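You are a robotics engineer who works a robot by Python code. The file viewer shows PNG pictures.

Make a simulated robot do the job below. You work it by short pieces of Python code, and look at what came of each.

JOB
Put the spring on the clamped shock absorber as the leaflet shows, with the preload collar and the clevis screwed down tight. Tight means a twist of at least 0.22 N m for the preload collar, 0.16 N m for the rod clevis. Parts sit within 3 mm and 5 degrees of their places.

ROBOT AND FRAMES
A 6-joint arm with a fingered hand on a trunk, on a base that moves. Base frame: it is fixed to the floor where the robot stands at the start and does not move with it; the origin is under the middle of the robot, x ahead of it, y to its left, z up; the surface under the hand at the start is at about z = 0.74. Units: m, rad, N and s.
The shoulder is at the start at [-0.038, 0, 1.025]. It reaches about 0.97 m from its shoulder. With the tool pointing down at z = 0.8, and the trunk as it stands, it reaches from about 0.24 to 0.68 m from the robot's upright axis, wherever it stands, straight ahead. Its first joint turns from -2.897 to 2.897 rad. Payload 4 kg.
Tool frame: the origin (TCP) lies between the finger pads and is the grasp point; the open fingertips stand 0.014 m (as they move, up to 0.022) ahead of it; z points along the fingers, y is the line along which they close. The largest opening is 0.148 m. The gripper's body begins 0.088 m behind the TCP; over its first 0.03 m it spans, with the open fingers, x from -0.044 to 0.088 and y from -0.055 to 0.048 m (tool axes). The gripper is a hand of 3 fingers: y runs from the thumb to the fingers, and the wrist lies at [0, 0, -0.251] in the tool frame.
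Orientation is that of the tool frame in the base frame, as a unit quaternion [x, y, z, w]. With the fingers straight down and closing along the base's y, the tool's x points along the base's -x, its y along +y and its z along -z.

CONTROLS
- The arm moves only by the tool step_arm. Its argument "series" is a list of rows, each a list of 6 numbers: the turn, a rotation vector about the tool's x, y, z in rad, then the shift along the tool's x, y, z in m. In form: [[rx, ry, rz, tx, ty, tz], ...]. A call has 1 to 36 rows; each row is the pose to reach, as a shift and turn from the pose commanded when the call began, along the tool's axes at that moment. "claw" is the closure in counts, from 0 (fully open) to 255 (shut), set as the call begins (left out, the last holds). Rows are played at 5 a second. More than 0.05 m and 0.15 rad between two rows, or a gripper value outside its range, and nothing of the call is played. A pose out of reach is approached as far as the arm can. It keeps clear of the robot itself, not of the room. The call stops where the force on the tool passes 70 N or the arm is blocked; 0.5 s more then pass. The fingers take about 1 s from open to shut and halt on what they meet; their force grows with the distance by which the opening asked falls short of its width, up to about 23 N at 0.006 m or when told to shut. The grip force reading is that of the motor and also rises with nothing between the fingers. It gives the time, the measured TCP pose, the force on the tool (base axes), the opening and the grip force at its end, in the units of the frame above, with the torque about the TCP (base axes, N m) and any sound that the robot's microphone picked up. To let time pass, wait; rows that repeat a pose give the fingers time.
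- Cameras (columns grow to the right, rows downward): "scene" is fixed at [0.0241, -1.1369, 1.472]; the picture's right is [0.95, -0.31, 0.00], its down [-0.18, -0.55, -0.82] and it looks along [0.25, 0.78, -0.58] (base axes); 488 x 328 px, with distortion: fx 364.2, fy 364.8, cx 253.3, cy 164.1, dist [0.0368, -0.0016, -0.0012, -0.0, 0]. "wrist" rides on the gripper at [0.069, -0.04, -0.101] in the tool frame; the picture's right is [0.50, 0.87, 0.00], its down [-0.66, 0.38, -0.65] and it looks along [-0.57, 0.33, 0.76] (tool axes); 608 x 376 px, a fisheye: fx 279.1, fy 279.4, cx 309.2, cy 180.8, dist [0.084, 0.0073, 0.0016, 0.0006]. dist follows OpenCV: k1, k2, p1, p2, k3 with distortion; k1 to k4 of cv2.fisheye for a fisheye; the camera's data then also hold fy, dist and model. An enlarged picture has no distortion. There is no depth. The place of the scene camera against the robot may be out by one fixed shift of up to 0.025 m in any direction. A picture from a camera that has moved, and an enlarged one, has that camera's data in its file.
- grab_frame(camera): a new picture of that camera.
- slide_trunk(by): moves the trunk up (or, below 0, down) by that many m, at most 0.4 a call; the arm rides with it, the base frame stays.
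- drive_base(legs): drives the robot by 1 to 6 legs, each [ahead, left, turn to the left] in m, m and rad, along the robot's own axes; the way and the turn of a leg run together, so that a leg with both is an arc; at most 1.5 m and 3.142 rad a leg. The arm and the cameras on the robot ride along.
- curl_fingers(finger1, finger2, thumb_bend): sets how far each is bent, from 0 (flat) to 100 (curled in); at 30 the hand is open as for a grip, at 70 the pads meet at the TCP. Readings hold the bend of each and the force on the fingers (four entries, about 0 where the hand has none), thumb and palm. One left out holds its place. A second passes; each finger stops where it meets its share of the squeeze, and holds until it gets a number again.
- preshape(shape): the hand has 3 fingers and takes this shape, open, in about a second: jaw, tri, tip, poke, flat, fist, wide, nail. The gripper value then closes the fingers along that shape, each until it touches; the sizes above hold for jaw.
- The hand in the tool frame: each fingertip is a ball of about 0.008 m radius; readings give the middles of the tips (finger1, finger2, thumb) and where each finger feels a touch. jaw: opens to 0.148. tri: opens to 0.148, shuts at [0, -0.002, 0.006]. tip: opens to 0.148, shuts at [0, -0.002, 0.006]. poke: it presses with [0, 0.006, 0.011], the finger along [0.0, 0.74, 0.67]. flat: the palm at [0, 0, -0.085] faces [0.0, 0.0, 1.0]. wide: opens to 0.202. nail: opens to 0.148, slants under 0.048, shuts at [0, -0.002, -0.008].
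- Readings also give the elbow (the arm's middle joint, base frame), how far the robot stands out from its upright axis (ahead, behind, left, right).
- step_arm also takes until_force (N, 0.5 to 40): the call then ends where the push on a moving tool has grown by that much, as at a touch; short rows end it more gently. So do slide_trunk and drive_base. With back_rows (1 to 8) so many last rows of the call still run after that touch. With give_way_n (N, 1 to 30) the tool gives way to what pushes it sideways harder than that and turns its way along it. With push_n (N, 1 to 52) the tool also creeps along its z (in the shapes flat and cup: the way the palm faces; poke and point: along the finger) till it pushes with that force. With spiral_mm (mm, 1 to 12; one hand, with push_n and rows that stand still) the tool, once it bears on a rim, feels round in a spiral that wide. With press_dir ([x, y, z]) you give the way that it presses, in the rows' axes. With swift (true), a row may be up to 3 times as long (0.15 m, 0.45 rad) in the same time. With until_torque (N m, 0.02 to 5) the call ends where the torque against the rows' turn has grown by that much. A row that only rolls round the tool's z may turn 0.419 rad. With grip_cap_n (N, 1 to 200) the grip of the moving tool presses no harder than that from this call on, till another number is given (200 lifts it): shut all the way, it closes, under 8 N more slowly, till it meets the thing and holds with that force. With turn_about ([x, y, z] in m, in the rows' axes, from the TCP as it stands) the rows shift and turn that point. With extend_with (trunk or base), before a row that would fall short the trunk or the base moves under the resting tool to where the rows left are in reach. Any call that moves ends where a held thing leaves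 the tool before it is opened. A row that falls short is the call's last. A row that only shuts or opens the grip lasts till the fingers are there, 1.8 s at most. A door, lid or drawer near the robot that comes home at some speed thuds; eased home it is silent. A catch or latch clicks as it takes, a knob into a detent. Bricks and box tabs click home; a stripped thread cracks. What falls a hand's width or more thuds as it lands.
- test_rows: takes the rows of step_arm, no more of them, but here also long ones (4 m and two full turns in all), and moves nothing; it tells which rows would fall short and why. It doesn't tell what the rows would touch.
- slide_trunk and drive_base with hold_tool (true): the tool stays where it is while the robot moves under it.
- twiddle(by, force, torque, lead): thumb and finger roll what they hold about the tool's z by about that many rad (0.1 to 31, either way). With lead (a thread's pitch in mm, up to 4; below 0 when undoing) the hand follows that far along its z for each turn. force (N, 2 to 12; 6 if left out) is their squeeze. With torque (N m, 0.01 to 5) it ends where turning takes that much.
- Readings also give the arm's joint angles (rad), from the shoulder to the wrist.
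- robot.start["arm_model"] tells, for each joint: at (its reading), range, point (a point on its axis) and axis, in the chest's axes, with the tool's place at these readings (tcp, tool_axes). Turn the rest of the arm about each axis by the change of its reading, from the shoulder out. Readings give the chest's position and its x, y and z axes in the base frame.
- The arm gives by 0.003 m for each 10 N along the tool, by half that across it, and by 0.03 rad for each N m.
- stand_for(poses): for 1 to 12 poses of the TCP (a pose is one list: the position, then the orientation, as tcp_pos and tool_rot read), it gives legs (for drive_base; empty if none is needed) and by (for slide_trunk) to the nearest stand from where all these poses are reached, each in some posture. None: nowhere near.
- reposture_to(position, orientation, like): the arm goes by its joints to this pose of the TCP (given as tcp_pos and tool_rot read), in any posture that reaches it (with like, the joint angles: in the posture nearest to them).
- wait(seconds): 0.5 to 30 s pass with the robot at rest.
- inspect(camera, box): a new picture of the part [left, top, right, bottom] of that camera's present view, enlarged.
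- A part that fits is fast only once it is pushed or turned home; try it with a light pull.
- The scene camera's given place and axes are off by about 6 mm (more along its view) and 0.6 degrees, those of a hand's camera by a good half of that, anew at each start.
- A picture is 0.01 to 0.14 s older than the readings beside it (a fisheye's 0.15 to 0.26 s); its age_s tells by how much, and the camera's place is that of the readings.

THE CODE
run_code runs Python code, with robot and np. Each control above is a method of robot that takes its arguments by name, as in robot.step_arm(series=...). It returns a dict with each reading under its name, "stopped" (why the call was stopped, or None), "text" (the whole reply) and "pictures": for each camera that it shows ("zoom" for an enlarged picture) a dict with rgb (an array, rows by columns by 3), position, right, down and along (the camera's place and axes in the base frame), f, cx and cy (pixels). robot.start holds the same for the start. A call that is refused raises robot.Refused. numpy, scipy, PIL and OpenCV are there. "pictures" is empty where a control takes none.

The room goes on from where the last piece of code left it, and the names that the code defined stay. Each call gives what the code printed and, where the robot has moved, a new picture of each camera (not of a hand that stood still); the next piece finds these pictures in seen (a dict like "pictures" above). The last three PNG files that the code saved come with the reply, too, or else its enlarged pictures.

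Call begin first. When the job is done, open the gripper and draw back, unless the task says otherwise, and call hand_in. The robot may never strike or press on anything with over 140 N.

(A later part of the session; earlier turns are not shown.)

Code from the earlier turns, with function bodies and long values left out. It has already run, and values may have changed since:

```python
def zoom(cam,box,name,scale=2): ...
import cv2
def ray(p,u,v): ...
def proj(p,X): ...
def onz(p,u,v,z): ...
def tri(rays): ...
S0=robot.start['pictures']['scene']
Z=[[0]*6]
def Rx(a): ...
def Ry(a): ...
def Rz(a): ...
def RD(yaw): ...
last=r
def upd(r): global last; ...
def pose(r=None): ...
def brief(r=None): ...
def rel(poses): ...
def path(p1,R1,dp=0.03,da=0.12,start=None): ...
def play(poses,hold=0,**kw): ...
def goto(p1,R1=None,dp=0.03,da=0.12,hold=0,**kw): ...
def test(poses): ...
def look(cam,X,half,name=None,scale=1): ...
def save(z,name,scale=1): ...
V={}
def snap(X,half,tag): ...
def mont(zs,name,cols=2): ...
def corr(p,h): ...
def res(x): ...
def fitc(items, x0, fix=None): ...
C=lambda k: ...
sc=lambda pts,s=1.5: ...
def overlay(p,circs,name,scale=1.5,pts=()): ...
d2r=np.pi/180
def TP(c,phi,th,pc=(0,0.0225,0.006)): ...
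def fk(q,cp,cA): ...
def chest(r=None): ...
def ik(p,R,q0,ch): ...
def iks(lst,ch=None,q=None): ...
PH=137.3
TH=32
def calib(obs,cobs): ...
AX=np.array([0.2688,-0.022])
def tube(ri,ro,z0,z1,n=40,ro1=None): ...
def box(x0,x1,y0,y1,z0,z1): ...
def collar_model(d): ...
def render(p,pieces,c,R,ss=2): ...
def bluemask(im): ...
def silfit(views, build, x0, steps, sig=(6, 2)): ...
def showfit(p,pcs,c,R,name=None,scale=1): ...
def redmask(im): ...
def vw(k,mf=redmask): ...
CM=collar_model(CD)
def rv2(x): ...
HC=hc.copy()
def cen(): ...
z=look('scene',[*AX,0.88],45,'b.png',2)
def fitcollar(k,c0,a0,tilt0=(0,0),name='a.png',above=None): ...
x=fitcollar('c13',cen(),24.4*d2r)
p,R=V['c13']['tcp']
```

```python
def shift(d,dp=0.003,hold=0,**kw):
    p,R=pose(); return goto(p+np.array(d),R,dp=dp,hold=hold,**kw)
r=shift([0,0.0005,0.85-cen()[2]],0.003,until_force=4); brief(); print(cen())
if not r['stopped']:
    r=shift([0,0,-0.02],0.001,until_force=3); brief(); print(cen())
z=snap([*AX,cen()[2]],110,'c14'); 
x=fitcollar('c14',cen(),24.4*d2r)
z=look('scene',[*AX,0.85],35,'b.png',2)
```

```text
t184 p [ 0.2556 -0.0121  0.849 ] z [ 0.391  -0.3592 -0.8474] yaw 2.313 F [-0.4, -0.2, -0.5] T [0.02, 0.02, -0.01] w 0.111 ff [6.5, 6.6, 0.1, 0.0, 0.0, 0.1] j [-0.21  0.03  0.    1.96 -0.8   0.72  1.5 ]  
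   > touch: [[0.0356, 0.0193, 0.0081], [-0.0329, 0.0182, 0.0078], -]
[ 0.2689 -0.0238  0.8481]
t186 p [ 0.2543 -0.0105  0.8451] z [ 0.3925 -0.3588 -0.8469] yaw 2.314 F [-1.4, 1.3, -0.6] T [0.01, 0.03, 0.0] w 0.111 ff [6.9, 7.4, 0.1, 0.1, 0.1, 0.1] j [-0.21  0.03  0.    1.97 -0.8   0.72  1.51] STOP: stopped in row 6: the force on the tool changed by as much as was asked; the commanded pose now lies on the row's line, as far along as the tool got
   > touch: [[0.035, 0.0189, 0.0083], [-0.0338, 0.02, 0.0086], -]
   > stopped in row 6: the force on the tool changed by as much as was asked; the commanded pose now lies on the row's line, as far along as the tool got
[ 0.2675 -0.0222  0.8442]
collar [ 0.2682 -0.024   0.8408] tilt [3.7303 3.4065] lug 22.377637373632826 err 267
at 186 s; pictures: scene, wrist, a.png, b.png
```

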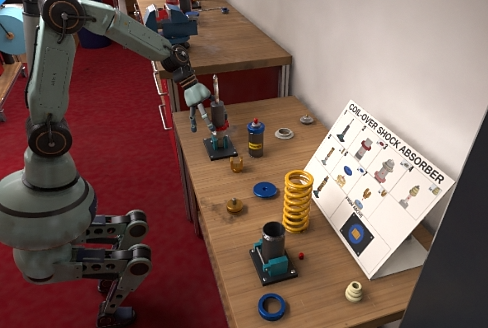

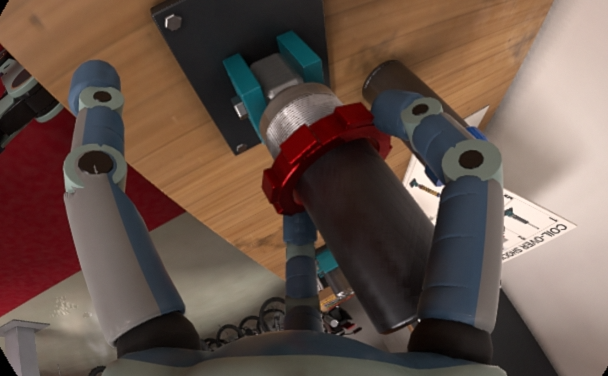

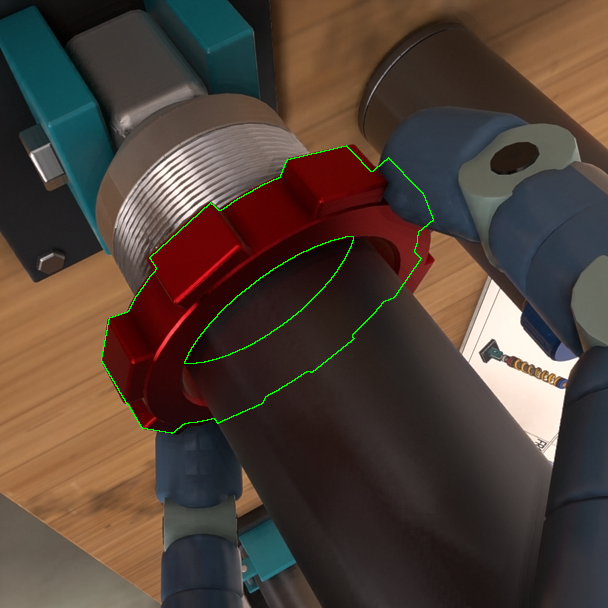

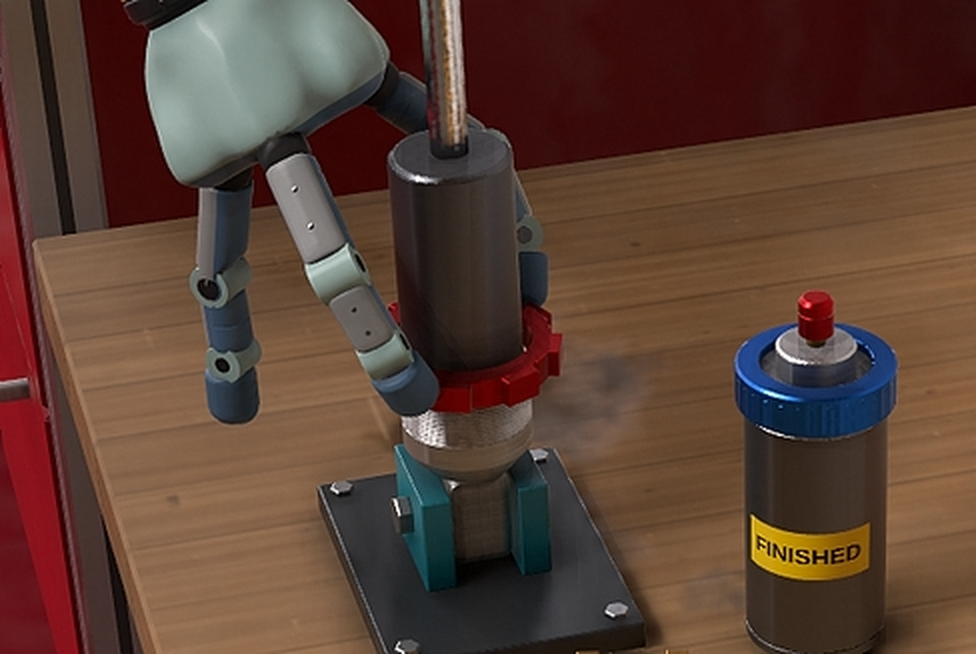

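```python
def F(t=0.6):
    r=upd(robot.wait(seconds=t)); return np.array(r['mean force'])
print(F())
shift([-0.0008,0.0008,0]); print(F(),cen())
for i in range(6):
    shift([0,0,-0.0012]); f=F(); print(f,cen(),last['fingertips'][:2],last['finger forces'][:2])
    if f[2]>2.5: break
z=snap([*AX,cen()[2]],110,'c14'); 
x=fitcollar('c14',cen()-[0,0,0.002],24.4*d2r)
z=look('scene',[*AX,0.84],20,'b.png',2)
```

```text
[-0.77  1.47 -0.97]
[ 0.59  0.1  -0.47] [ 0.267  -0.0233  0.8445]
[ 0.17  0.46 -0.84] [ 0.2671 -0.0211  0.8427] [[0.041, 0.0188, 0.0085], [-0.0391, 0.0182, 0.008]] [6.7, 7.0]
[0.43 2.35 1.16] [ 0.2669 -0.0214  0.8422] [[0.041, 0.0188, 0.0085], [-0.0381, 0.018, 0.0078]] [7.6, 6.9]
[0.3  2.44 1.07] [ 0.2669 -0.0214  0.8422] [[0.041, 0.0188, 0.0085], [-0.0381, 0.018, 0.0078]] [7.6, 6.9]
[-0.31  1.53  3.15] [ 0.2674 -0.022   0.8424] [[0.0407, 0.0204, 0.0082], [-0.0376, 0.0193, 0.0082]] [7.3, 7.5]
collar [ 0.2682 -0.0203  0.8389] tilt [1.1128 0.4443] lug 24.03400972089071 err 308
at 192 s; pictures: scene, wrist, a.png, b.png
```

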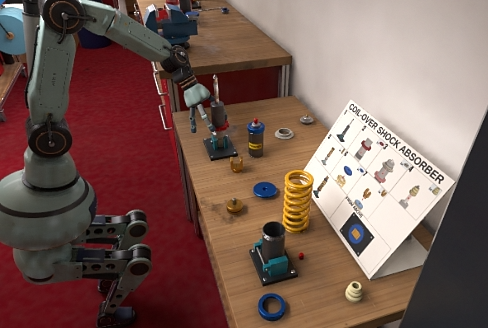

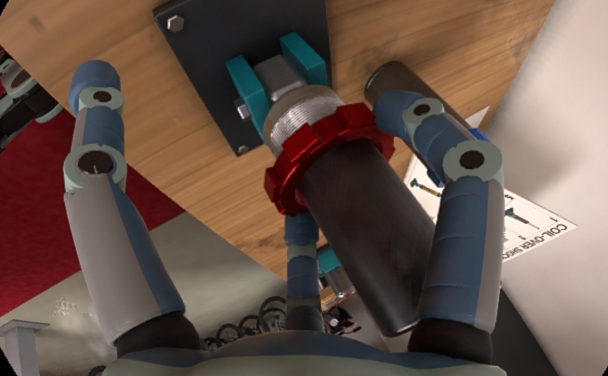

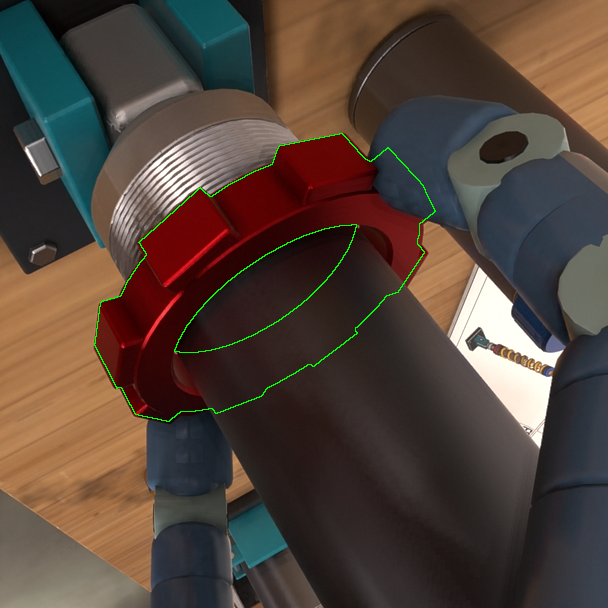

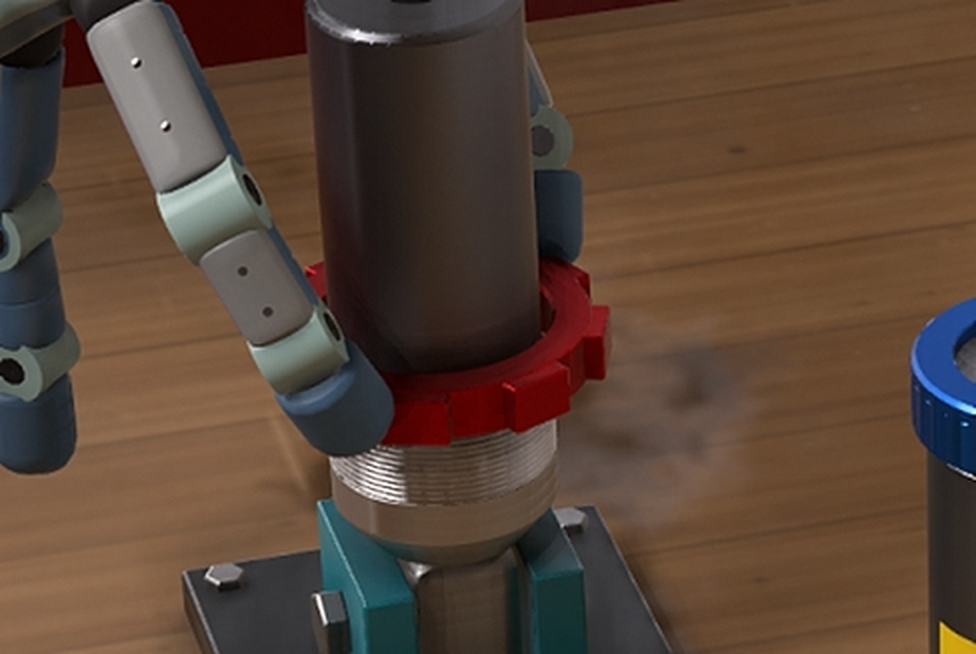

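```python
def phi_now():
    R=pose()[1]; return np.degrees(np.arctan2(-R[1,2],-R[0,2]))%360
def orbit_poses(dphi,dz=0,step=5,c=None):
    p,R=pose(); c=np.r_[AX if c is None else c,0]; n=int(np.ceil(abs(dphi)/step))
    return [(c+Rz(dphi*d2r*i/n)@(p-c)+[0,0,dz*i/n],Rz(dphi*d2r*i/n)@R) for i in range(1,n+1)]
def tz(r=None):
    r=r or last; p=pose(r)[0]; f=np.array(r.get('mean force',r['ft_force']))
    return r['ft_torque'][2]+np.cross(p-np.r_[AX,p[2]],f)[2]
def st(): print('phi %.1f'%phi_now(),'cen',cen(),'F',last.get('mean force',last['ft_force']),'Tz %.3f'%tz(),'ff',last['finger forces'][:2],np.array(last['fingertips'][:2]).ravel(),last['stopped'] or '',[l for l in last['text'].split('\n') if 'sound' in l or 'hear' in l or 'reach' in l])
st()
for i in range(3):
    r=play(orbit_poses(-30,-0.0002,step=4),hold=3,until_torque=0.25); st()
    if r['stopped']: break
z=snap([*AX,cen()[2]],110,'c15'); 
x=fitcollar('c15',cen()-[0,0,0.003],(24.4+phi_now()-137.3)*d2r)
z=look('scene',[*AX,0.84],20,'b.png',2)
```

```text
phi 137.3 cen [ 0.2674 -0.022   0.8424] F [-0.16, 1.5, 3.01] Tz -0.020 ff [7.2, 7.5] [ 0.0407  0.0204  0.0082 -0.0376  0.0193  0.0082]  []
phi 107.5 cen [ 0.2671 -0.0207  0.8417] F [0.82, 1.92, 3.49] Tz 0.041 ff [8.1, 7.0] [ 0.0416  0.0192  0.0083 -0.0376  0.0193  0.0082]  []
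phi 76.9 cen [ 0.2684 -0.0195  0.8405] F [1.74, 3.18, 3.48] Tz 0.045 ff [8.4, 6.8] [ 0.0416  0.0192  0.0083 -0.0376  0.0193  0.0082]  []
phi 46.9 cen [ 0.2698 -0.0205  0.8402] F [2.54, 2.71, 4.43] Tz 0.057 ff [8.3, 7.6] [ 0.0397  0.0188  0.0076 -0.0391  0.019   0.0072]  []
collar [ 0.2688 -0.0256  0.839 ] tilt [-9.434  -2.2695] lug 36.55898494390838 err 771
at 200 s; pictures: scene, wrist, a.png, b.png
```

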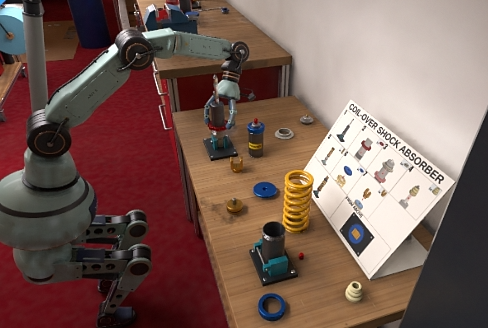

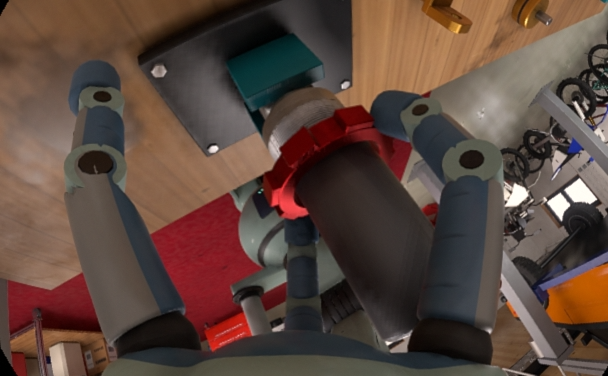

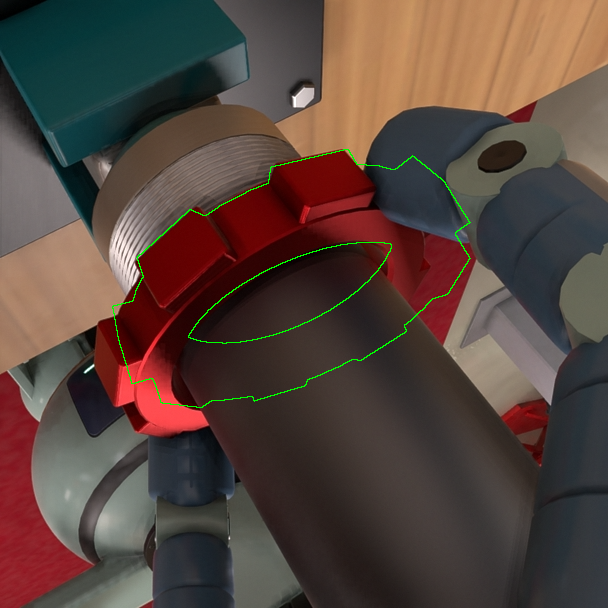

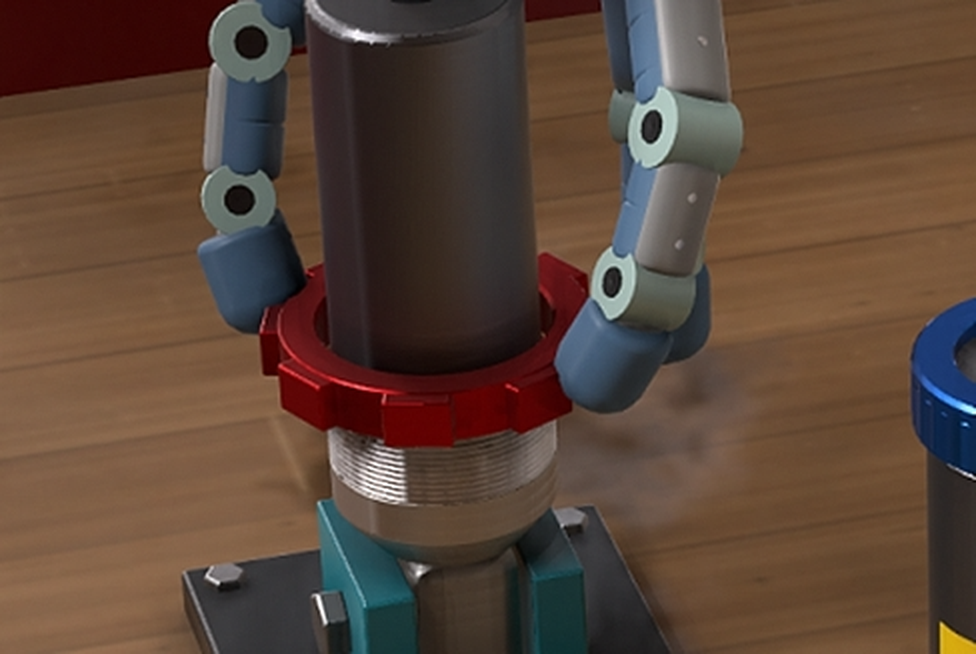

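```python
def scz(name=None,half=14,z=0.832):
    u,v=proj(SC,np.r_[AX,z])[0]
    zz=robot.inspect(camera='scene',box=[int(u-half*1.488),int(v-half),int(u+half*1.488),int(v+half)])['pictures']['zoom']
    if name: save(zz,name,2)
    return zz
SC=S0
for i in range(5):
    shift([0,0,0.0015]); f=F(); print(f,cen(),last['fingertips'][:2],last['finger forces'][:2])
    if f[2]<-2.5: break
a=scz('b.png')
```

```text
[0.57 1.21 1.  ] [ 0.27   -0.0202  0.8406] [[0.0399, 0.019, 0.0078], [-0.0391, 0.019, 0.0072]] [7.3, 6.9]
[-0.08 -0.31 -2.59] [ 0.2704 -0.0201  0.8405] [[0.0399, 0.019, 0.0078], [-0.0391, 0.019, 0.0072]] [7.0, 6.7]
at 202 s; pictures: scene, wrist, b.png
```

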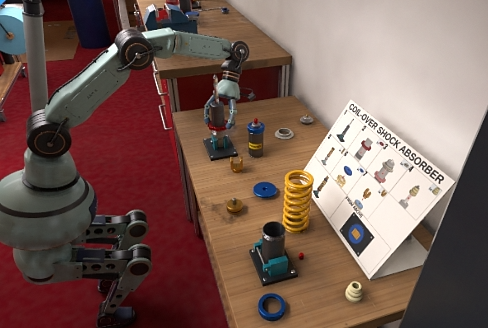

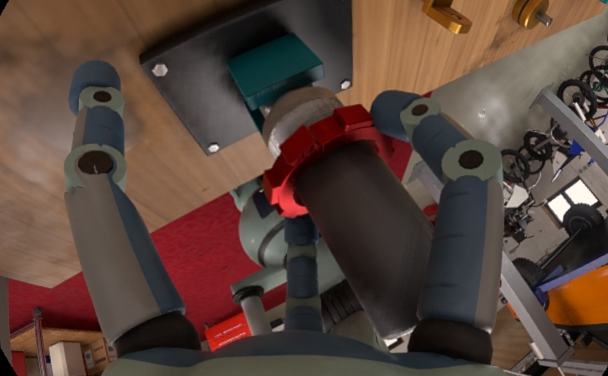

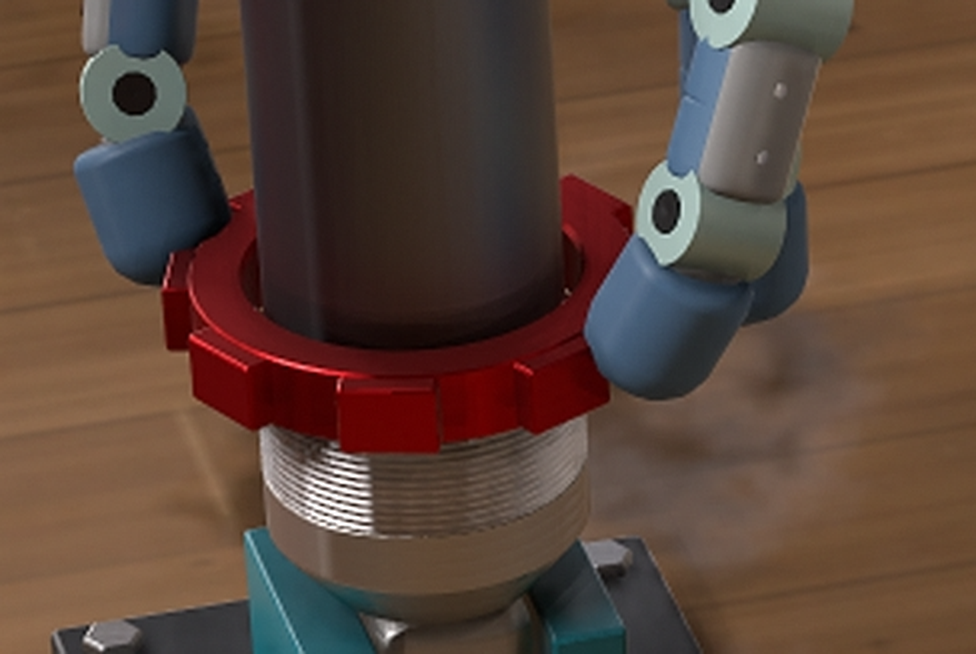

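```python
PC=np.array([0,0.0205,0.0075])
def pc(): p,R=pose(); return p+R@PC
def arc_to(phi1,zc,th=32,step=6,pcv=None):
    pcv=PC if pcv is None else pcv
    p,R=pose(); c0=p+R@pcv; f0=phi_now(); n=max(2,int(np.ceil(abs(phi1-f0)/step)))
    c1=np.r_[AX,zc]
    return [TP(c0+(c1-c0)*min(1,2*i/n),f0+(phi1-f0)*i/n,th,pcv) for i in range(1,n+1)]
def regrip(phi,zc,bend=68):
    upd(robot.curl_fingers(finger1=41,finger2=41,thumb_bend=28))
    r=play(arc_to(phi,zc),hold=1)
    if r['stopped']: st(); raise Exception('stopped')
    e=np.r_[AX,zc]-pc()
    if np.linalg.norm(e)>0.0012: shift(e*0.7,hold=1)
    print('open: pc',pc(),'phi %.1f'%phi_now(),'ff',last['finger forces'])
    upd(robot.curl_fingers(finger1=bend,finger2=bend)); upd(robot.wait(seconds=0.5)); st()
    print([l for l in last['text'].split('\n') if l.startswith('touch')])
shift([0,0,-0.001])
regrip(137,0.840)
a=scz()
r=play(orbit_poses(-90,-0.0005,step=4),hold=3,until_torque=0.25); st()
b=scz(); mont([a,b],'a.png',1)
```

```text
open: pc [ 0.2694 -0.021   0.8396] phi 136.4 ff [0.1, 0.1, 0.1, 0.0, 0.0, 0.0]
phi 136.3 cen [ 0.2662 -0.0193  0.8355] F [-1.63, -1.81, 1.34] Tz 0.052 ff [3.6, 5.8] [ 0.0393  0.0209  0.0094 -0.0389  0.0214  0.0105]  []
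['touch: [[0.0362, 0.0224, 0.0121], [-0.0343, 0.0221, 0.0096], -]']
phi 46.7 cen [ 0.2738 -0.0193  0.835 ] F [-1.53, 1.61, 0.42] Tz 0.001 ff [3.8, 5.9] [ 0.0393  0.0209  0.0094 -0.0391  0.0207  0.0097]  []
at 214 s; pictures: scene, wrist, a.png
```

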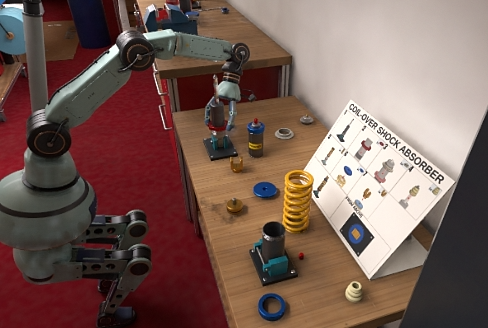

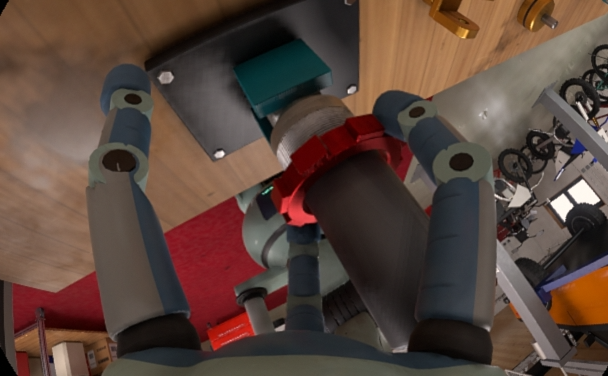

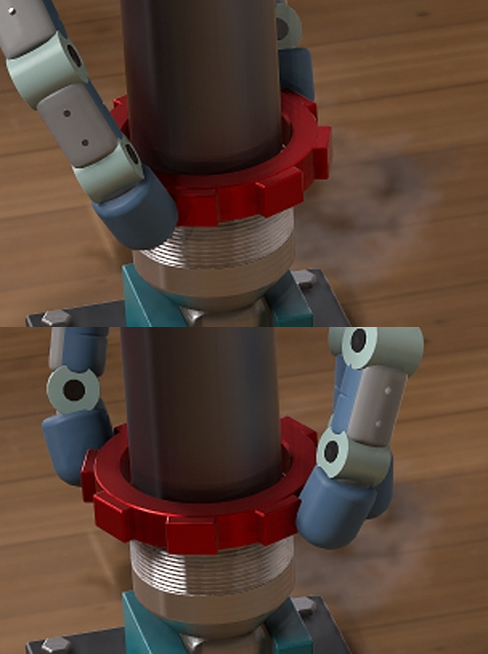

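```python
def lowred(z,c0=150,c1=270):
    im=z['rgb'].astype(float)
    m=(im[...,0]>40)&(im[...,1]<0.35*im[...,0])
    ys=np.array([np.nonzero(m[:,c])[0].max() for c in range(c0,c1)])
    return ys.max(),round(float(ys.mean()),2)
print(lowred(b))
ZC=0.840; NQ=2; shots=[b]
def stroke():
    global NQ
    regrip(137,ZC)
    r=play(orbit_poses(-90,-0.0004,step=4),hold=3,until_torque=0.25); st(); NQ+=1
    z=scz(); shots.append(z); print('N',NQ,lowred(z))
    return r
for i in range(4):
    r=stroke(); ZC-=0.0003
    if r['stopped']: break
mont(shots[-4:],'a.png',2)
```

```text
(np.int64(227), 221.84)
open: pc [ 0.2675 -0.0208  0.8406] phi 136.5 ff [0.0, 0.0, 0.1, 0.0, 0.0, 0.0]
phi 136.4 cen [ 0.2638 -0.0191  0.8363] F [-1.21, 0.01, 3.03] Tz 0.028 ff [4.2, 5.1] [ 0.0412  0.0215  0.0111 -0.0392  0.0208  0.0103]  []
['touch: [[0.0367, 0.0242, 0.0124], [-0.0327, 0.0221, 0.0104], -]']
phi 46.2 cen [ 0.2731 -0.0169  0.8341] F [-0.13, 1.59, 3.32] Tz 0.048 ff [4.6, 5.3] [ 0.0412  0.0215  0.0111 -0.0391  0.0209  0.0107]  []
N 3 (np.int64(228), 222.94)
open: pc [ 0.2688 -0.0214  0.84  ] phi 136.9 ff [0.0, 0.1, 0.0, 0.0, 0.0, 0.0]
phi 137.0 cen [ 0.2663 -0.0165  0.8359] F [-0.34, 2.14, 2.45] Tz -0.068 ff [6.0, 3.6] [ 0.038   0.0214  0.0093 -0.0437  0.0229  0.0109]  []
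['touch: [[0.0328, 0.0218, 0.0105], [-0.0383, 0.027, 0.0139], -]']
phi 46.6 cen [ 0.2756 -0.0212  0.8352] F [1.23, 1.28, 1.79] Tz 0.036 ff [6.2, 5.5] [ 0.0358  0.0193  0.01   -0.0437  0.0229  0.0109]  []
N 4 (np.int64(229), 223.76)
open: pc [ 0.2689 -0.023   0.8396] phi 136.9 ff [0.1, 0.1, 0.1, 0.0, 0.0, 0.0]
phi 137.0 cen [ 0.2662 -0.0204  0.835 ] F [0.05, -0.26, 2.85] Tz 0.043 ff [4.4, 4.6] [ 0.0442  0.0249  0.0106 -0.0386  0.021   0.0099]  []
['touch: [[0.0378, 0.026, 0.0126], [-0.0329, 0.0206, 0.01], -]']
phi 46.4 cen [ 0.2698 -0.0172  0.834 ] F [1.19, 1.89, 1.33] Tz 0.063 ff [5.0, 4.5] [ 0.0419  0.0218  0.0112 -0.0377  0.019   0.01  ]  []
N 5 (np.int64(230), 225.22)
open: pc [ 0.2692 -0.0214  0.8374] phi 136.9 ff [0.0, 0.0, 0.0, 0.0, 0.0, 0.0]
phi 137.1 cen [ 0.2659 -0.0175  0.8335] F [-1.14, 1.76, 2.74] Tz -0.029 ff [5.2, 4.3] [ 0.0389  0.0215  0.0095 -0.0416  0.0223  0.0106]  []
['touch: [[0.0338, 0.023, 0.0109], [-0.0371, 0.0252, 0.0135], -]']
phi 46.4 cen [ 0.2737 -0.0196  0.8351] F [1.0, 0.58, 0.67] Tz 0.054 ff [5.6, 4.3] [ 0.0379  0.02    0.0117 -0.0424  0.0232  0.0116]  []
N 6 (np.int64(231), 225.86)
at 263 s; pictures: scene, wrist, a.png
```

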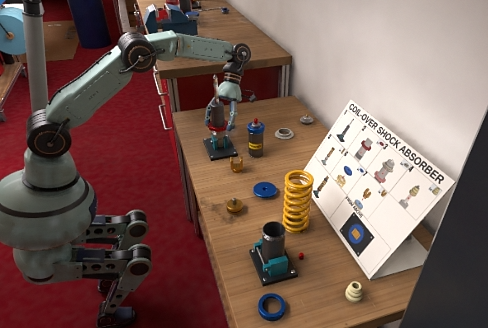

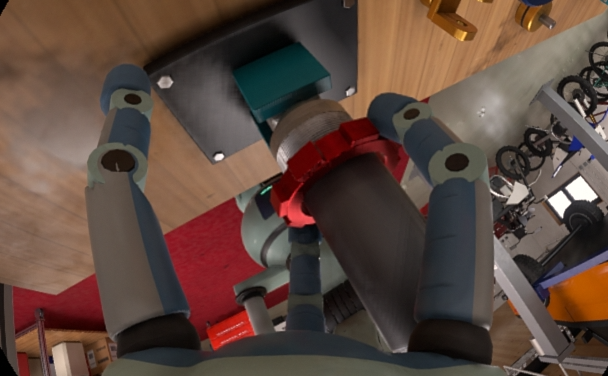

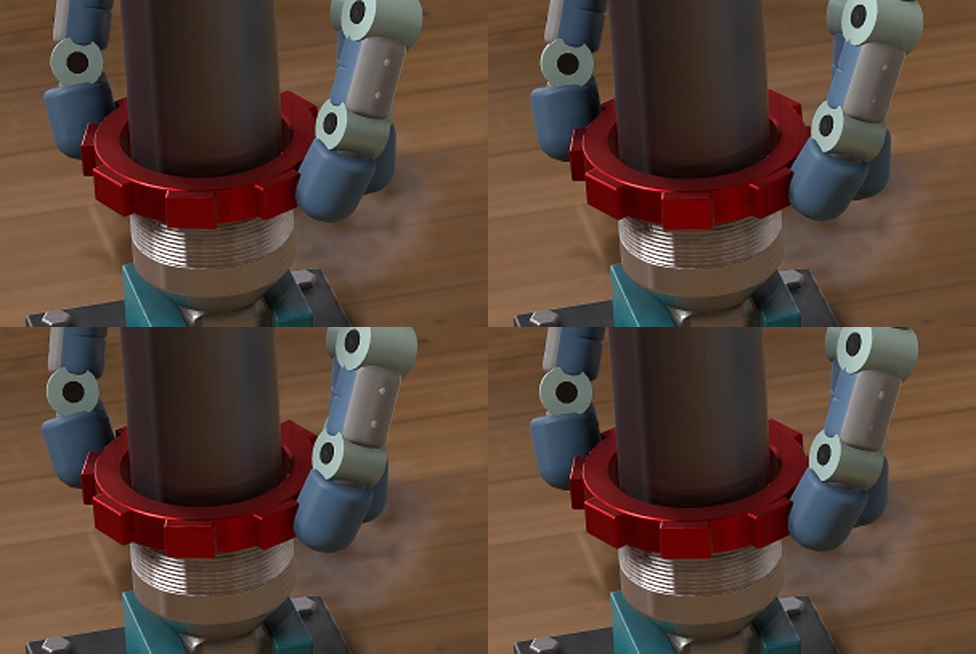

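```python
def stroke(T=0.25):
    global NQ,ZC
    ZC=0.840-(lowred(shots[-1])[1]-221.8)*0.00036
    regrip(137,ZC)
    r=play(orbit_poses(-90,-0.0004,step=4),hold=3,until_torque=T); st(); NQ+=1
    z=scz(); shots.append(z); print('N',NQ,lowred(z))
    return r
for i in range(8):
    r=stroke()
    if r['stopped'] or abs(tz())>0.15: break
mont(shots[-4:],'a.png',2)
```

```text
open: pc [ 0.2693 -0.0222  0.8382] phi 136.5 ff [0.1, 0.0, 0.0, 0.0, 0.0, 0.0]
phi 136.3 cen [ 0.266  -0.0187  0.8347] F [-1.14, 0.57, 3.75] Tz 0.018 ff [4.1, 4.9] [ 0.0442  0.0245  0.0111 -0.0383  0.0217  0.0097]  []
['touch: [[0.0382, 0.0266, 0.0127], [-0.0336, 0.0217, 0.011], -]']
phi 45.6 cen [ 0.2714 -0.0191  0.8339] F [1.05, 2.51, 3.0] Tz 0.049 ff [4.3, 5.5] [ 0.0427  0.0213  0.0114 -0.0401  0.0212  0.0103]  []
N 7 (np.int64(232), 227.08)
open: pc [ 0.2691 -0.0218  0.839 ] phi 137.3 ff [0.0, 0.0, 0.0, 0.1, 0.0, 0.0]
phi 137.1 cen [ 0.2663 -0.0176  0.8347] F [-0.83, -0.16, 3.73] Tz -0.014 ff [5.8, 5.6] [ 0.0381  0.021   0.0108 -0.0397  0.0222  0.0112]  []
['touch: [[0.034, 0.0213, 0.0108], [-0.0347, 0.0227, 0.0112], -]']
phi 46.9 cen [ 0.273  -0.02    0.8342] F [1.15, 1.71, 2.98] Tz 0.030 ff [6.6, 6.0] [ 0.0392  0.0187  0.0105 -0.0404  0.0217  0.0113]  []
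N 8 (np.int64(233), 228.16)
open: pc [ 0.2687 -0.0219  0.8378] phi 136.7 ff [0.1, 0.0, 0.0, 0.0, 0.1, 0.0]
phi 136.6 cen [ 0.2654 -0.0187  0.8341] F [-2.48, 0.04, 3.03] Tz 0.077 ff [3.6, 5.5] [ 0.0418  0.0231  0.0114 -0.0376  0.0209  0.0102]  []
['touch: [[0.0377, 0.0262, 0.0127], [-0.0341, 0.0219, 0.0109], -]']
phi 46.9 cen [ 0.2708 -0.0184  0.8328] F [0.56, 3.64, 1.77] Tz 0.050 ff [4.5, 6.0] [ 0.041   0.0216  0.0106 -0.0391  0.0194  0.0098]  []
N 9 (np.int64(235), 229.53)
open: pc [ 0.2694 -0.0232  0.838 ] phi 136.8 ff [0.0, 0.0, 0.0, 0.0, 0.0, 0.0]
phi 136.5 cen [ 0.266  -0.018   0.8332] F [-1.85, 2.15, 2.68] Tz -0.075 ff [3.7, 3.5] [ 0.0393  0.0221  0.0112 -0.0406  0.0215  0.0106]  []
['touch: [[0.0358, 0.0245, 0.013], [-0.0366, 0.0253, 0.0132], -]']
phi 46.4 cen [ 0.2748 -0.0199  0.8317] F [0.46, 2.95, 1.77] Tz 0.056 ff [3.9, 4.4] [ 0.0385  0.0202  0.0115 -0.0415  0.0216  0.0106]  []
N 10 (np.int64(236), 230.23)
open: pc [ 0.2676 -0.022   0.8362] phi 136.5 ff [0.0, 0.1, 0.1, 0.0, 0.1, 0.0]
phi 136.5 cen [ 0.2652 -0.0187  0.8327] F [-2.43, 0.5, 3.15] Tz 0.048 ff [3.9, 5.4] [ 0.0429  0.0229  0.0116 -0.0381  0.0209  0.0104]  []
['touch: [[0.0375, 0.027, 0.0129], [-0.0329, 0.0222, 0.0108], -]']
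phi 46.2 cen [ 0.2722 -0.0181  0.8318] F [0.53, 3.31, 3.53] Tz 0.091 ff [5.0, 6.0] [ 0.0416  0.022   0.0118 -0.0392  0.0201  0.0106]  []
N 11 (np.int64(237), 231.66)
open: pc [ 0.2697 -0.0222  0.8372] phi 137.1 ff [0.0, 0.1, 0.1, 0.1, 0.1, 0.0]
phi 137.1 cen [ 0.2673 -0.019   0.8323] F [-0.78, 0.45, 2.5] Tz 0.025 ff [4.2, 3.8] [ 0.04    0.0219  0.0103 -0.0438  0.024   0.0115]  []
['touch: [[0.0349, 0.0232, 0.0112], [-0.038, 0.0264, 0.0122], -]']
phi 47.1 cen [ 0.2736 -0.0205  0.8313] F [4.27, 2.38, 2.57] Tz 0.017 ff [6.3, 3.8] [ 0.0393  0.019   0.0107 -0.0403  0.021   0.0113]  []
N 12 (np.int64(238), 232.64)
open: pc [ 0.2688 -0.0215  0.8357] phi 136.6 ff [0.1, 0.1, 0.0, 0.0, 0.0, 0.1]
phi 137.0 cen [ 0.2657 -0.0186  0.8312] F [-2.52, 0.81, 3.27] Tz 0.055 ff [4.2, 5.5] [ 0.0425  0.0225  0.011  -0.0403  0.022   0.0108]  []
['touch: [[0.0383, 0.027, 0.0131], [-0.0348, 0.0232, 0.0112], -]']
phi 46.4 cen [ 0.2724 -0.0195  0.8307] F [-0.91, 2.57, 2.19] Tz 0.104 ff [4.5, 5.5] [ 0.0398  0.022   0.0117 -0.0403  0.0213  0.011 ]  []
N 13 (np.int64(239), 233.84)
open: pc [ 0.2678 -0.0221  0.8352] phi 136.6 ff [0.0, 0.0, 0.0, 0.0, 0.0, 0.0]
phi 136.7 cen [ 0.2666 -0.0191  0.8314] F [-1.2, 0.67, 3.32] Tz 0.067 ff [5.9, 5.6] [ 0.0401  0.0217  0.011  -0.039   0.0206  0.0109]  []
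['touch: [[0.035, 0.023, 0.0127], [-0.0342, 0.0217, 0.0106], -]']
phi 46.9 cen [ 0.272  -0.0192  0.8296] F [1.55, 1.87, 2.78] Tz 0.033 ff [7.1, 6.4] [ 0.0399  0.0209  0.0116 -0.0403  0.0206  0.0103]  []
N 14 (np.int64(240), 234.8)
at 362 s; pictures: scene, wrist, a.png
```

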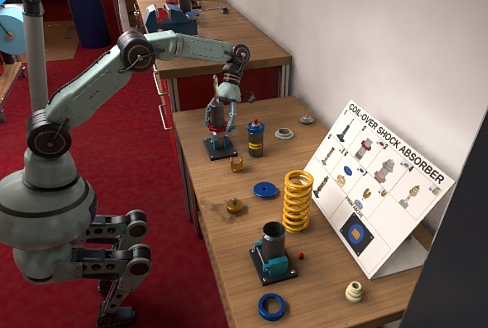

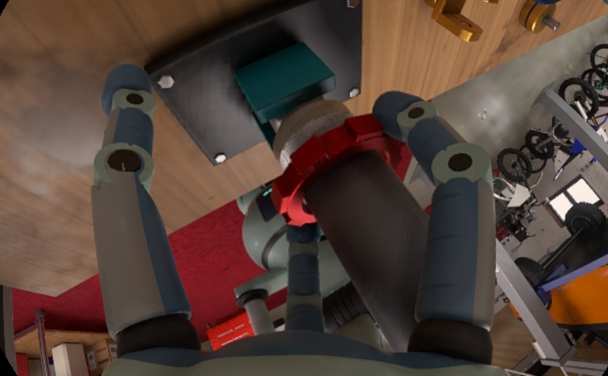

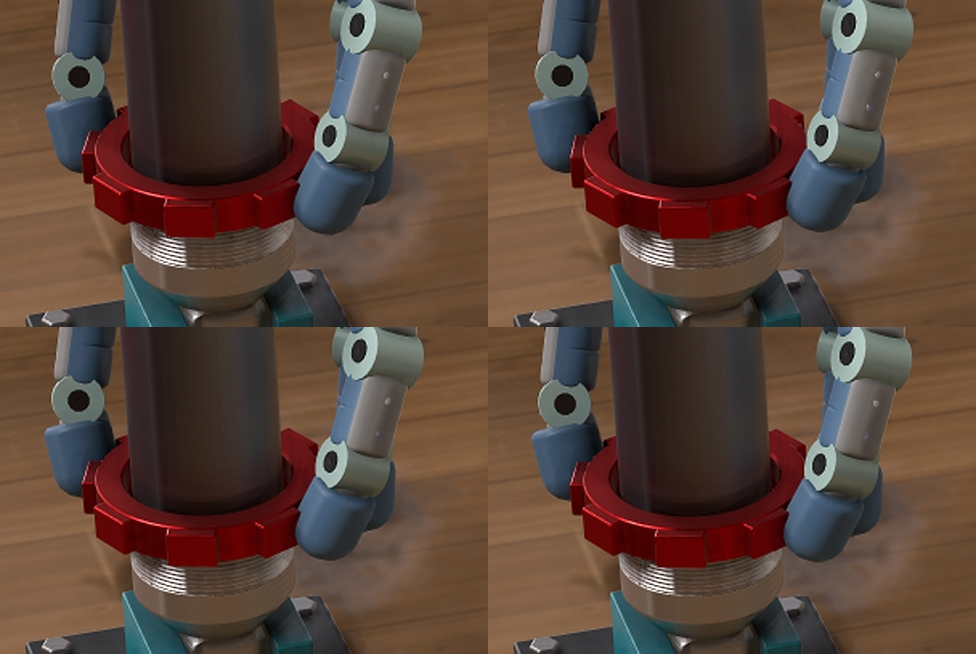

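```python
import io,contextlib
def qstroke(T=0.25):
    buf=io.StringIO()
    with contextlib.redirect_stdout(buf): r=stroke(T)
    L=buf.getvalue().strip().split('\n'); print(L[-1],L[-2])
    return r
for i in range(10):
    r=qstroke()
    if r['stopped'] or abs(tz())>0.15 or lowred(shots[-1])[1]-lowred(shots[-2])[1]<0.3: break
mont(shots[-4:],'a.png',2)
```

```text
N 15 (np.int64(241), 236.03) phi 46.5 cen [ 0.2727 -0.0175  0.83  ] F [-1.78, 2.5, 0.12] Tz 0.081 ff [3.5, 6.0] [ 0.0416  0.0231  0.0108 -0.0375  0.0195  0.0098]  []
N 16 (np.int64(243), 236.81) phi 46.5 cen [ 0.2744 -0.02    0.8285] F [2.26, 1.03, 1.76] Tz 0.074 ff [5.9, 3.8] [ 0.0378  0.0183  0.0115 -0.0419  0.024   0.0111]  []
N 17 (np.int64(244), 238.17) phi 46.3 cen [ 0.2724 -0.0178  0.831 ] F [-0.32, 2.16, 0.67] Tz 0.049 ff [3.7, 5.3] [ 0.0397  0.0224  0.0112 -0.0392  0.0211  0.0093]  []
N 18 (np.int64(244), 239.08) phi 47.2 cen [ 0.2731 -0.0193  0.8272] F [1.19, 2.39, 1.8] Tz 0.060 ff [2.6, 3.1] [ 0.0396  0.0219  0.0105 -0.0409  0.0219  0.01  ]  []
N 19 (np.int64(246), 240.27) phi 46.6 cen [ 0.2709 -0.0169  0.8279] F [1.2, 1.96, 2.06] Tz 0.045 ff [5.4, 5.3] [ 0.0422  0.0221  0.0107 -0.0379  0.0203  0.0105]  []
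N 20 (np.int64(247), 241.37) phi 58.7 cen [ 0.2722 -0.0164  0.8298] F [1.2, 1.5, 0.8] Tz 0.193 ff [4.2, 2.0] [ 0.0407  0.0209  0.0107 -0.0394  0.025   0.0115] stopped in row 21: the torque grew by the amount asked; the commanded pose is now the measured one []
at 435 s; pictures: scene, wrist, a.png
```

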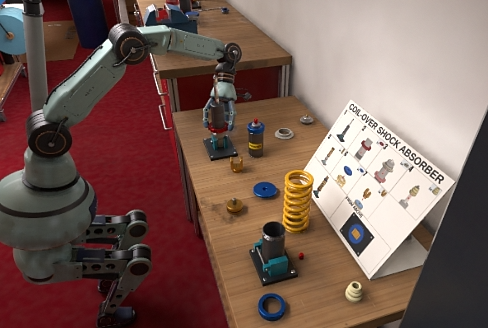

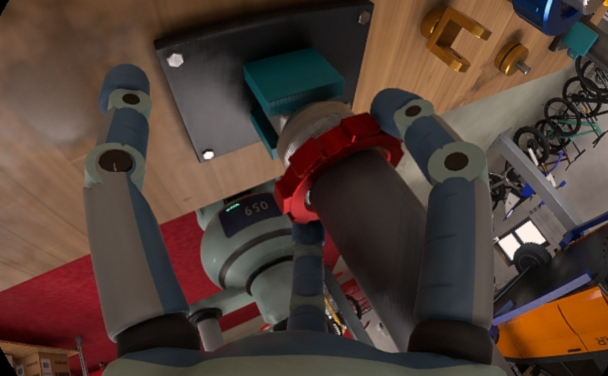

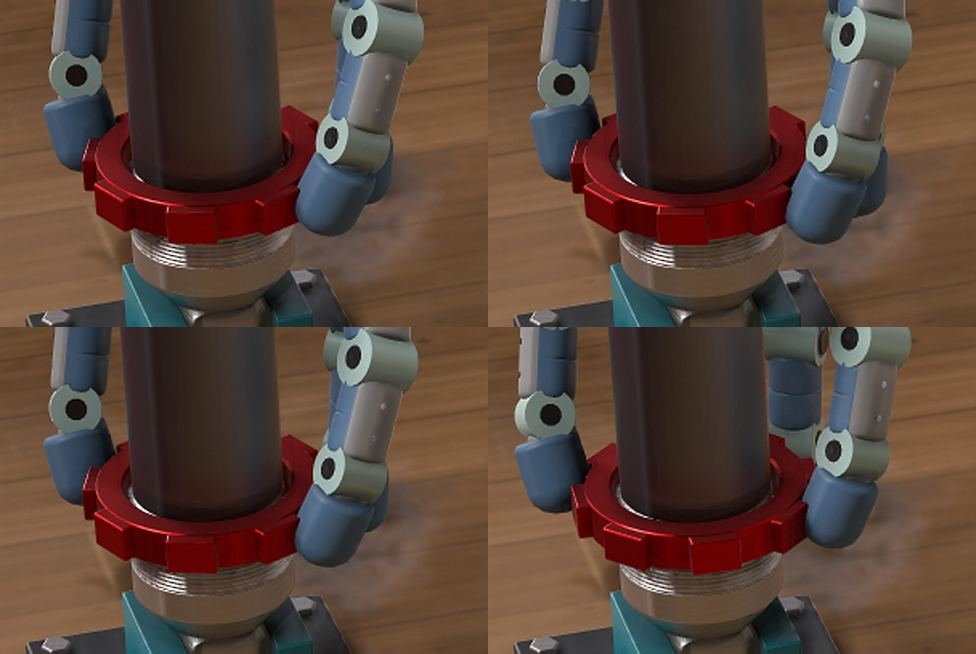

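```python
def TZ(n=6):
    v=[];f=[]
    for i in range(n):
        r=upd(robot.wait(seconds=0.5)); v.append(tz()); f.append(r['mean force'])
    return round(float(np.mean(v)),3),np.round(np.mean(f,0),2)
print(TZ())
upd(robot.step_arm(series=Z,grip_cap_n=32))
upd(robot.curl_fingers(finger1=68,finger2=68)); st(); print(TZ())
sh2=[scz()]
for i in range(10):
    play(orbit_poses(-1.5,0,step=0.75),hold=1); t,f=TZ(4); print(t,f); st()
    if t>0.32: break
sh2.append(scz()); mont(sh2,'a.png',2)
```

```text
(0.147, array([ 1.78,  1.63, -0.46]))
phi 58.5 cen [ 0.2721 -0.0189  0.8308] F [0.27, -1.23, 0.97] Tz 0.120 ff [8.0, 7.3] [ 0.0397  0.0169  0.0112 -0.0389  0.023   0.0099]  []
(0.119, array([-0.64, -2.58,  1.69]))
0.197 [-1.62 -2.34  0.44]
phi 57.7 cen [ 0.2733 -0.0178  0.83  ] F [-1.29, -2.33, 0.43] Tz 0.183 ff [8.6, 8.6] [ 0.0384  0.0159  0.0115 -0.0391  0.0226  0.01  ]  []
0.239 [-0.18 -2.47  2.27]
phi 56.3 cen [ 0.2732 -0.0176  0.8297] F [-0.02, -2.69, 2.23] Tz 0.243 ff [9.4, 8.1] [ 0.0384  0.0159  0.0115 -0.0391  0.0226  0.01  ]  []
0.238 [-0.75 -3.3   1.18]
phi 54.9 cen [ 0.2729 -0.0176  0.8305] F [-0.5, -3.21, 1.34] Tz 0.204 ff [9.4, 8.5] [ 0.0396  0.0166  0.01   -0.0391  0.0242  0.0097]  []
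0.266 [-0.26 -2.86  2.21]
phi 54.2 cen [ 0.273  -0.0177  0.8304] F [-0.51, -3.07, 2.01] Tz 0.255 ff [10.1, 8.7] [ 0.0396  0.0166  0.01   -0.0391  0.0242  0.0097]  []
0.296 [-0.15 -1.77  0.42]
phi 52.6 cen [ 0.2731 -0.0183  0.8296] F [-0.48, -1.81, 0.53] Tz 0.281 ff [9.9, 8.3] [ 0.0392  0.015   0.0099 -0.0395  0.0226  0.0098]  []
0.316 [-1.16 -3.38  1.93]
phi 50.4 cen [ 0.2738 -0.0186  0.8312] F [-1.37, -3.44, 1.78] Tz 0.288 ff [9.8, 9.4] [ 0.0392  0.015   0.0099 -0.0391  0.0245  0.01  ]  []
0.315 [-1.87 -1.86  0.92]
phi 49.2 cen [ 0.2733 -0.0181  0.8303] F [-1.7, -1.91, 0.47] Tz 0.309 ff [9.9, 9.8] [ 0.0392  0.015   0.0099 -0.0391  0.0245  0.01  ]  []
0.335 [-2.22 -2.76  0.56]
phi 47.7 cen [ 0.2722 -0.0197  0.8306] F [-2.39, -2.76, 0.42] Tz 0.315 ff [9.8, 10.4] [ 0.0392  0.015   0.0099 -0.0402  0.0246  0.0104]  []
at 464 s; pictures: scene, wrist, a.png
```

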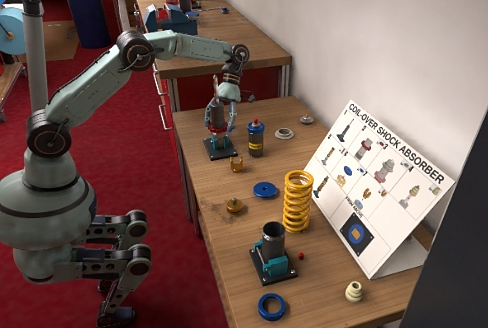

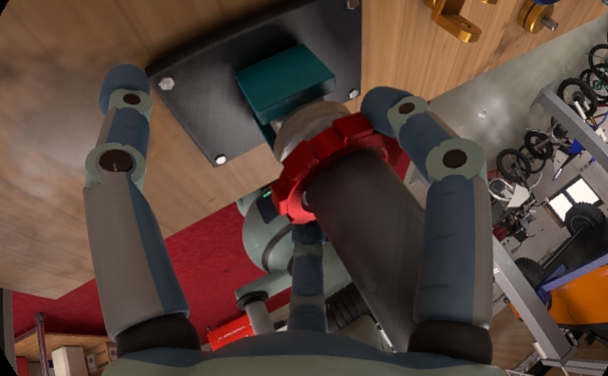

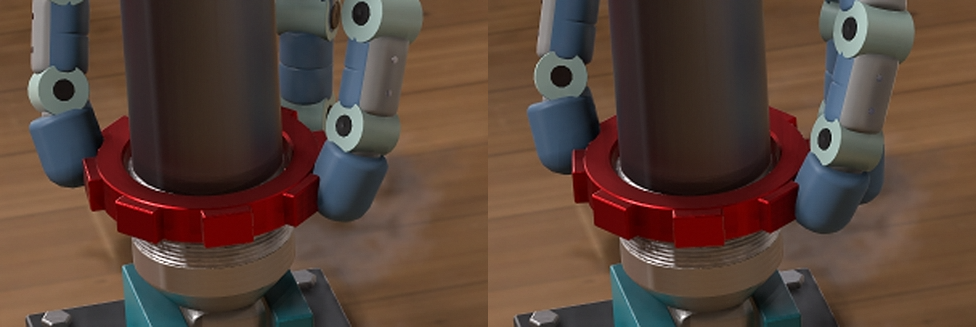

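```python
play(orbit_poses(-2,0,step=0.7),hold=1); print(TZ(6)); st()
a=scz()
play(orbit_poses(2,0,step=1),hold=1); st()
upd(robot.curl_fingers(finger1=40,finger2=40)); st(); print(TZ(4))
play(arc_to(137,0.845),hold=0); st()
p,R=pose(); goto(p+[-0.07*0.73,0.07*0.68,0.02],R,dp=0.015); 
p,R=pose(); goto(p+[-0.03,0.06,0.06],R,dp=0.02); brief()
b=scz(); mont([a,b],'a.png',2)
```

```text
(0.351, array([-1.8 , -2.88,  0.86]))
phi 46.1 cen [ 0.2722 -0.0197  0.8306] F [-1.82, -3.0, 0.93] Tz 0.351 ff [10.4, 10.2] [ 0.0392  0.015   0.0099 -0.0392  0.025   0.0098]  []
phi 47.7 cen [ 0.2718 -0.0199  0.8307] F [-2.0, -3.8, 0.6] Tz 0.164 ff [8.8, 8.7] [ 0.0392  0.015   0.0099 -0.0388  0.0229  0.0099]  []
phi 46.8 cen [ 0.2727 -0.0177  0.8309] F [-0.31, -0.56, 0.18] Tz -0.023 ff [0.1, 0.0] [ 0.0556  0.0326  0.0061 -0.0555  0.0323  0.0056]  []
(-0.003, array([-0.11,  0.02, -0.04]))
phi 137.2 cen [ 0.2659 -0.0185  0.8392] F [0.2, 0.4, 0.2] Tz 0.031 ff [0.1, 0.0] [ 0.0556  0.0326  0.0061 -0.0555  0.0323  0.0056]  []
t479 p [0.1733 0.1011 0.9207] z [ 0.3884 -0.3609 -0.8479] yaw 2.318 F [-0.2, -0.6, -0.1] T [-0.01, 0.0, 0.02] w 0.1135 ff [0.1, 0.0, 0.0, 0.0, 0.1, 0.0] j [-0.61 -0.12  0.    1.97 -0.78  1.09  1.71]
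at 479 s; pictures: scene, wrist, a.png
```

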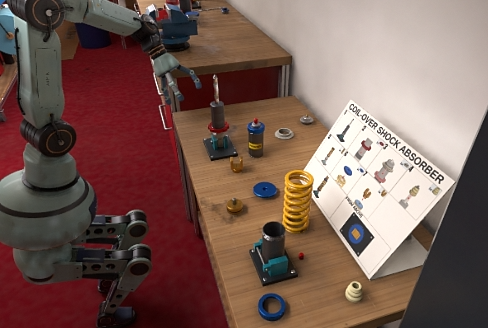

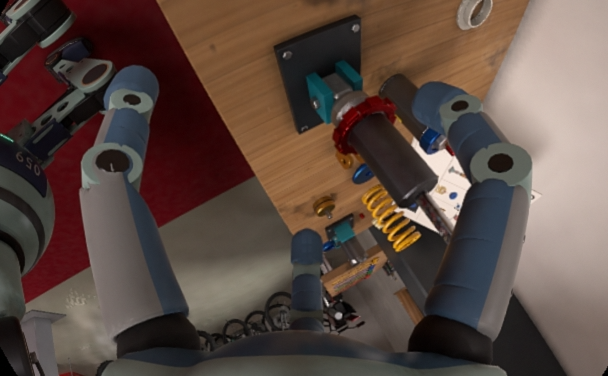

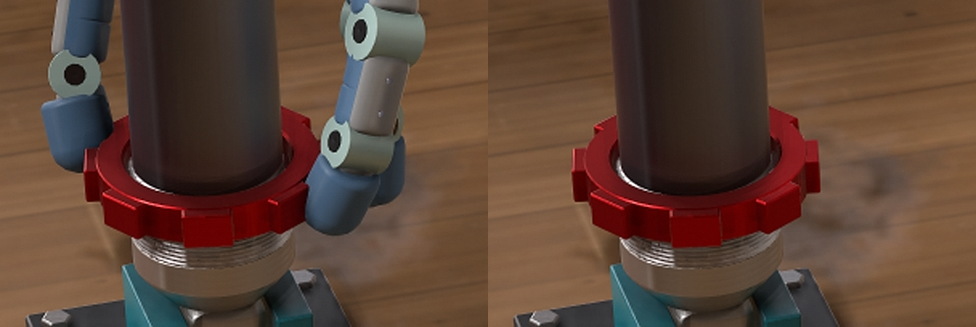

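```python
goto([0.2,0.17,0.97],RD(2.3),dp=0.02,da=0.08); brief()
upd(robot.preshape(shape='jaw')); upd(robot.step_arm(series=Z*3,claw=75,grip_cap_n=8))
upd(robot.slide_trunk(by=0.13,hold_tool=True)); brief()
goto([0.30,0.17,0.97],RD(2.09),dp=0.02); brief()
upd(robot.drive_base(legs=[[0.2,0,0]])); brief(); print(last['robot x, y, heading'],last['elbow'])
iks([(np.array([0.533,0,0.755]),RD(2.09))]); q,e=ik(np.array([0.533,0,0.755]),RD(2.09),last['joint angles'],chest()); print(fk(q,*chest())[2])
```

```text
t481 p [0.2009 0.1684 0.97  ] z [-0.0016  0.0037 -1.    ] yaw 2.301 F [-0.1, 1.4, -0.5] T [0.05, 0.01, -0.01] w 0.1135 ff [0.0, 0.0, 0.0, 0.0, 0.0, 0.0] j [-0.42  0.08  0.    1.42 -0.1   1.42  1.16]  
t486 p [0.1997 0.1671 0.9691] z [-0.0008  0.0018 -1.    ] yaw 2.303 F [0.3, 0.2, -0.2] T [-0.02, 0.01, 0.0] w 0.1031 ff [0.1, 0.0, 0.1, 0.1, 0.0, 0.0] j [-0.36  0.25  0.    1.64 -0.07  1.08  1.12]  
t487 p [0.3023 0.1708 0.9726] z [ 0.001  -0.0017 -1.    ] yaw 2.093 F [-1.0, 0.8, 0.2] T [0.04, -0.01, -0.01] w 0.1031 ff [0.0, 0.1, 0.1, 0.0, 0.0, 0.1] j [-0.31  0.51  0.    1.18 -0.06  1.27  0.84]  
t489 p [0.4997 0.1688 0.9718] z [ 0.001  -0.0017 -1.    ] yaw 2.099 F [0.0, 0.2, 0.2] T [0.01, 0.01, 0.01] w 0.1031 ff [0.0, 0.0, 0.1, 0.1, 0.0, 0.0] j [-0.31  0.51  0.    1.18 -0.06  1.26  0.85]  
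[-0.0512, 0.0019, -0.003] [0.1754, 0.0637, 1.2925]
   [0.53 0.   0.76] [-0.    0.8   0.    1.29 -0.    0.86  0.52] 0.0
[array([-0.1185,  0.0015,  0.8618]), array([-0.0871,  0.0013,  1.0264]), array([0.0065, 0.0011, 1.0885]), array([0.2458, 0.0005, 1.2017]), array([0.3546, 0.0002, 1.1586]), array([ 0.533 , -0.0001,  1.0058]), array([ 0.5331, -0.0001,  0.9357])]
at 489 s; pictures: scene, wrist
```

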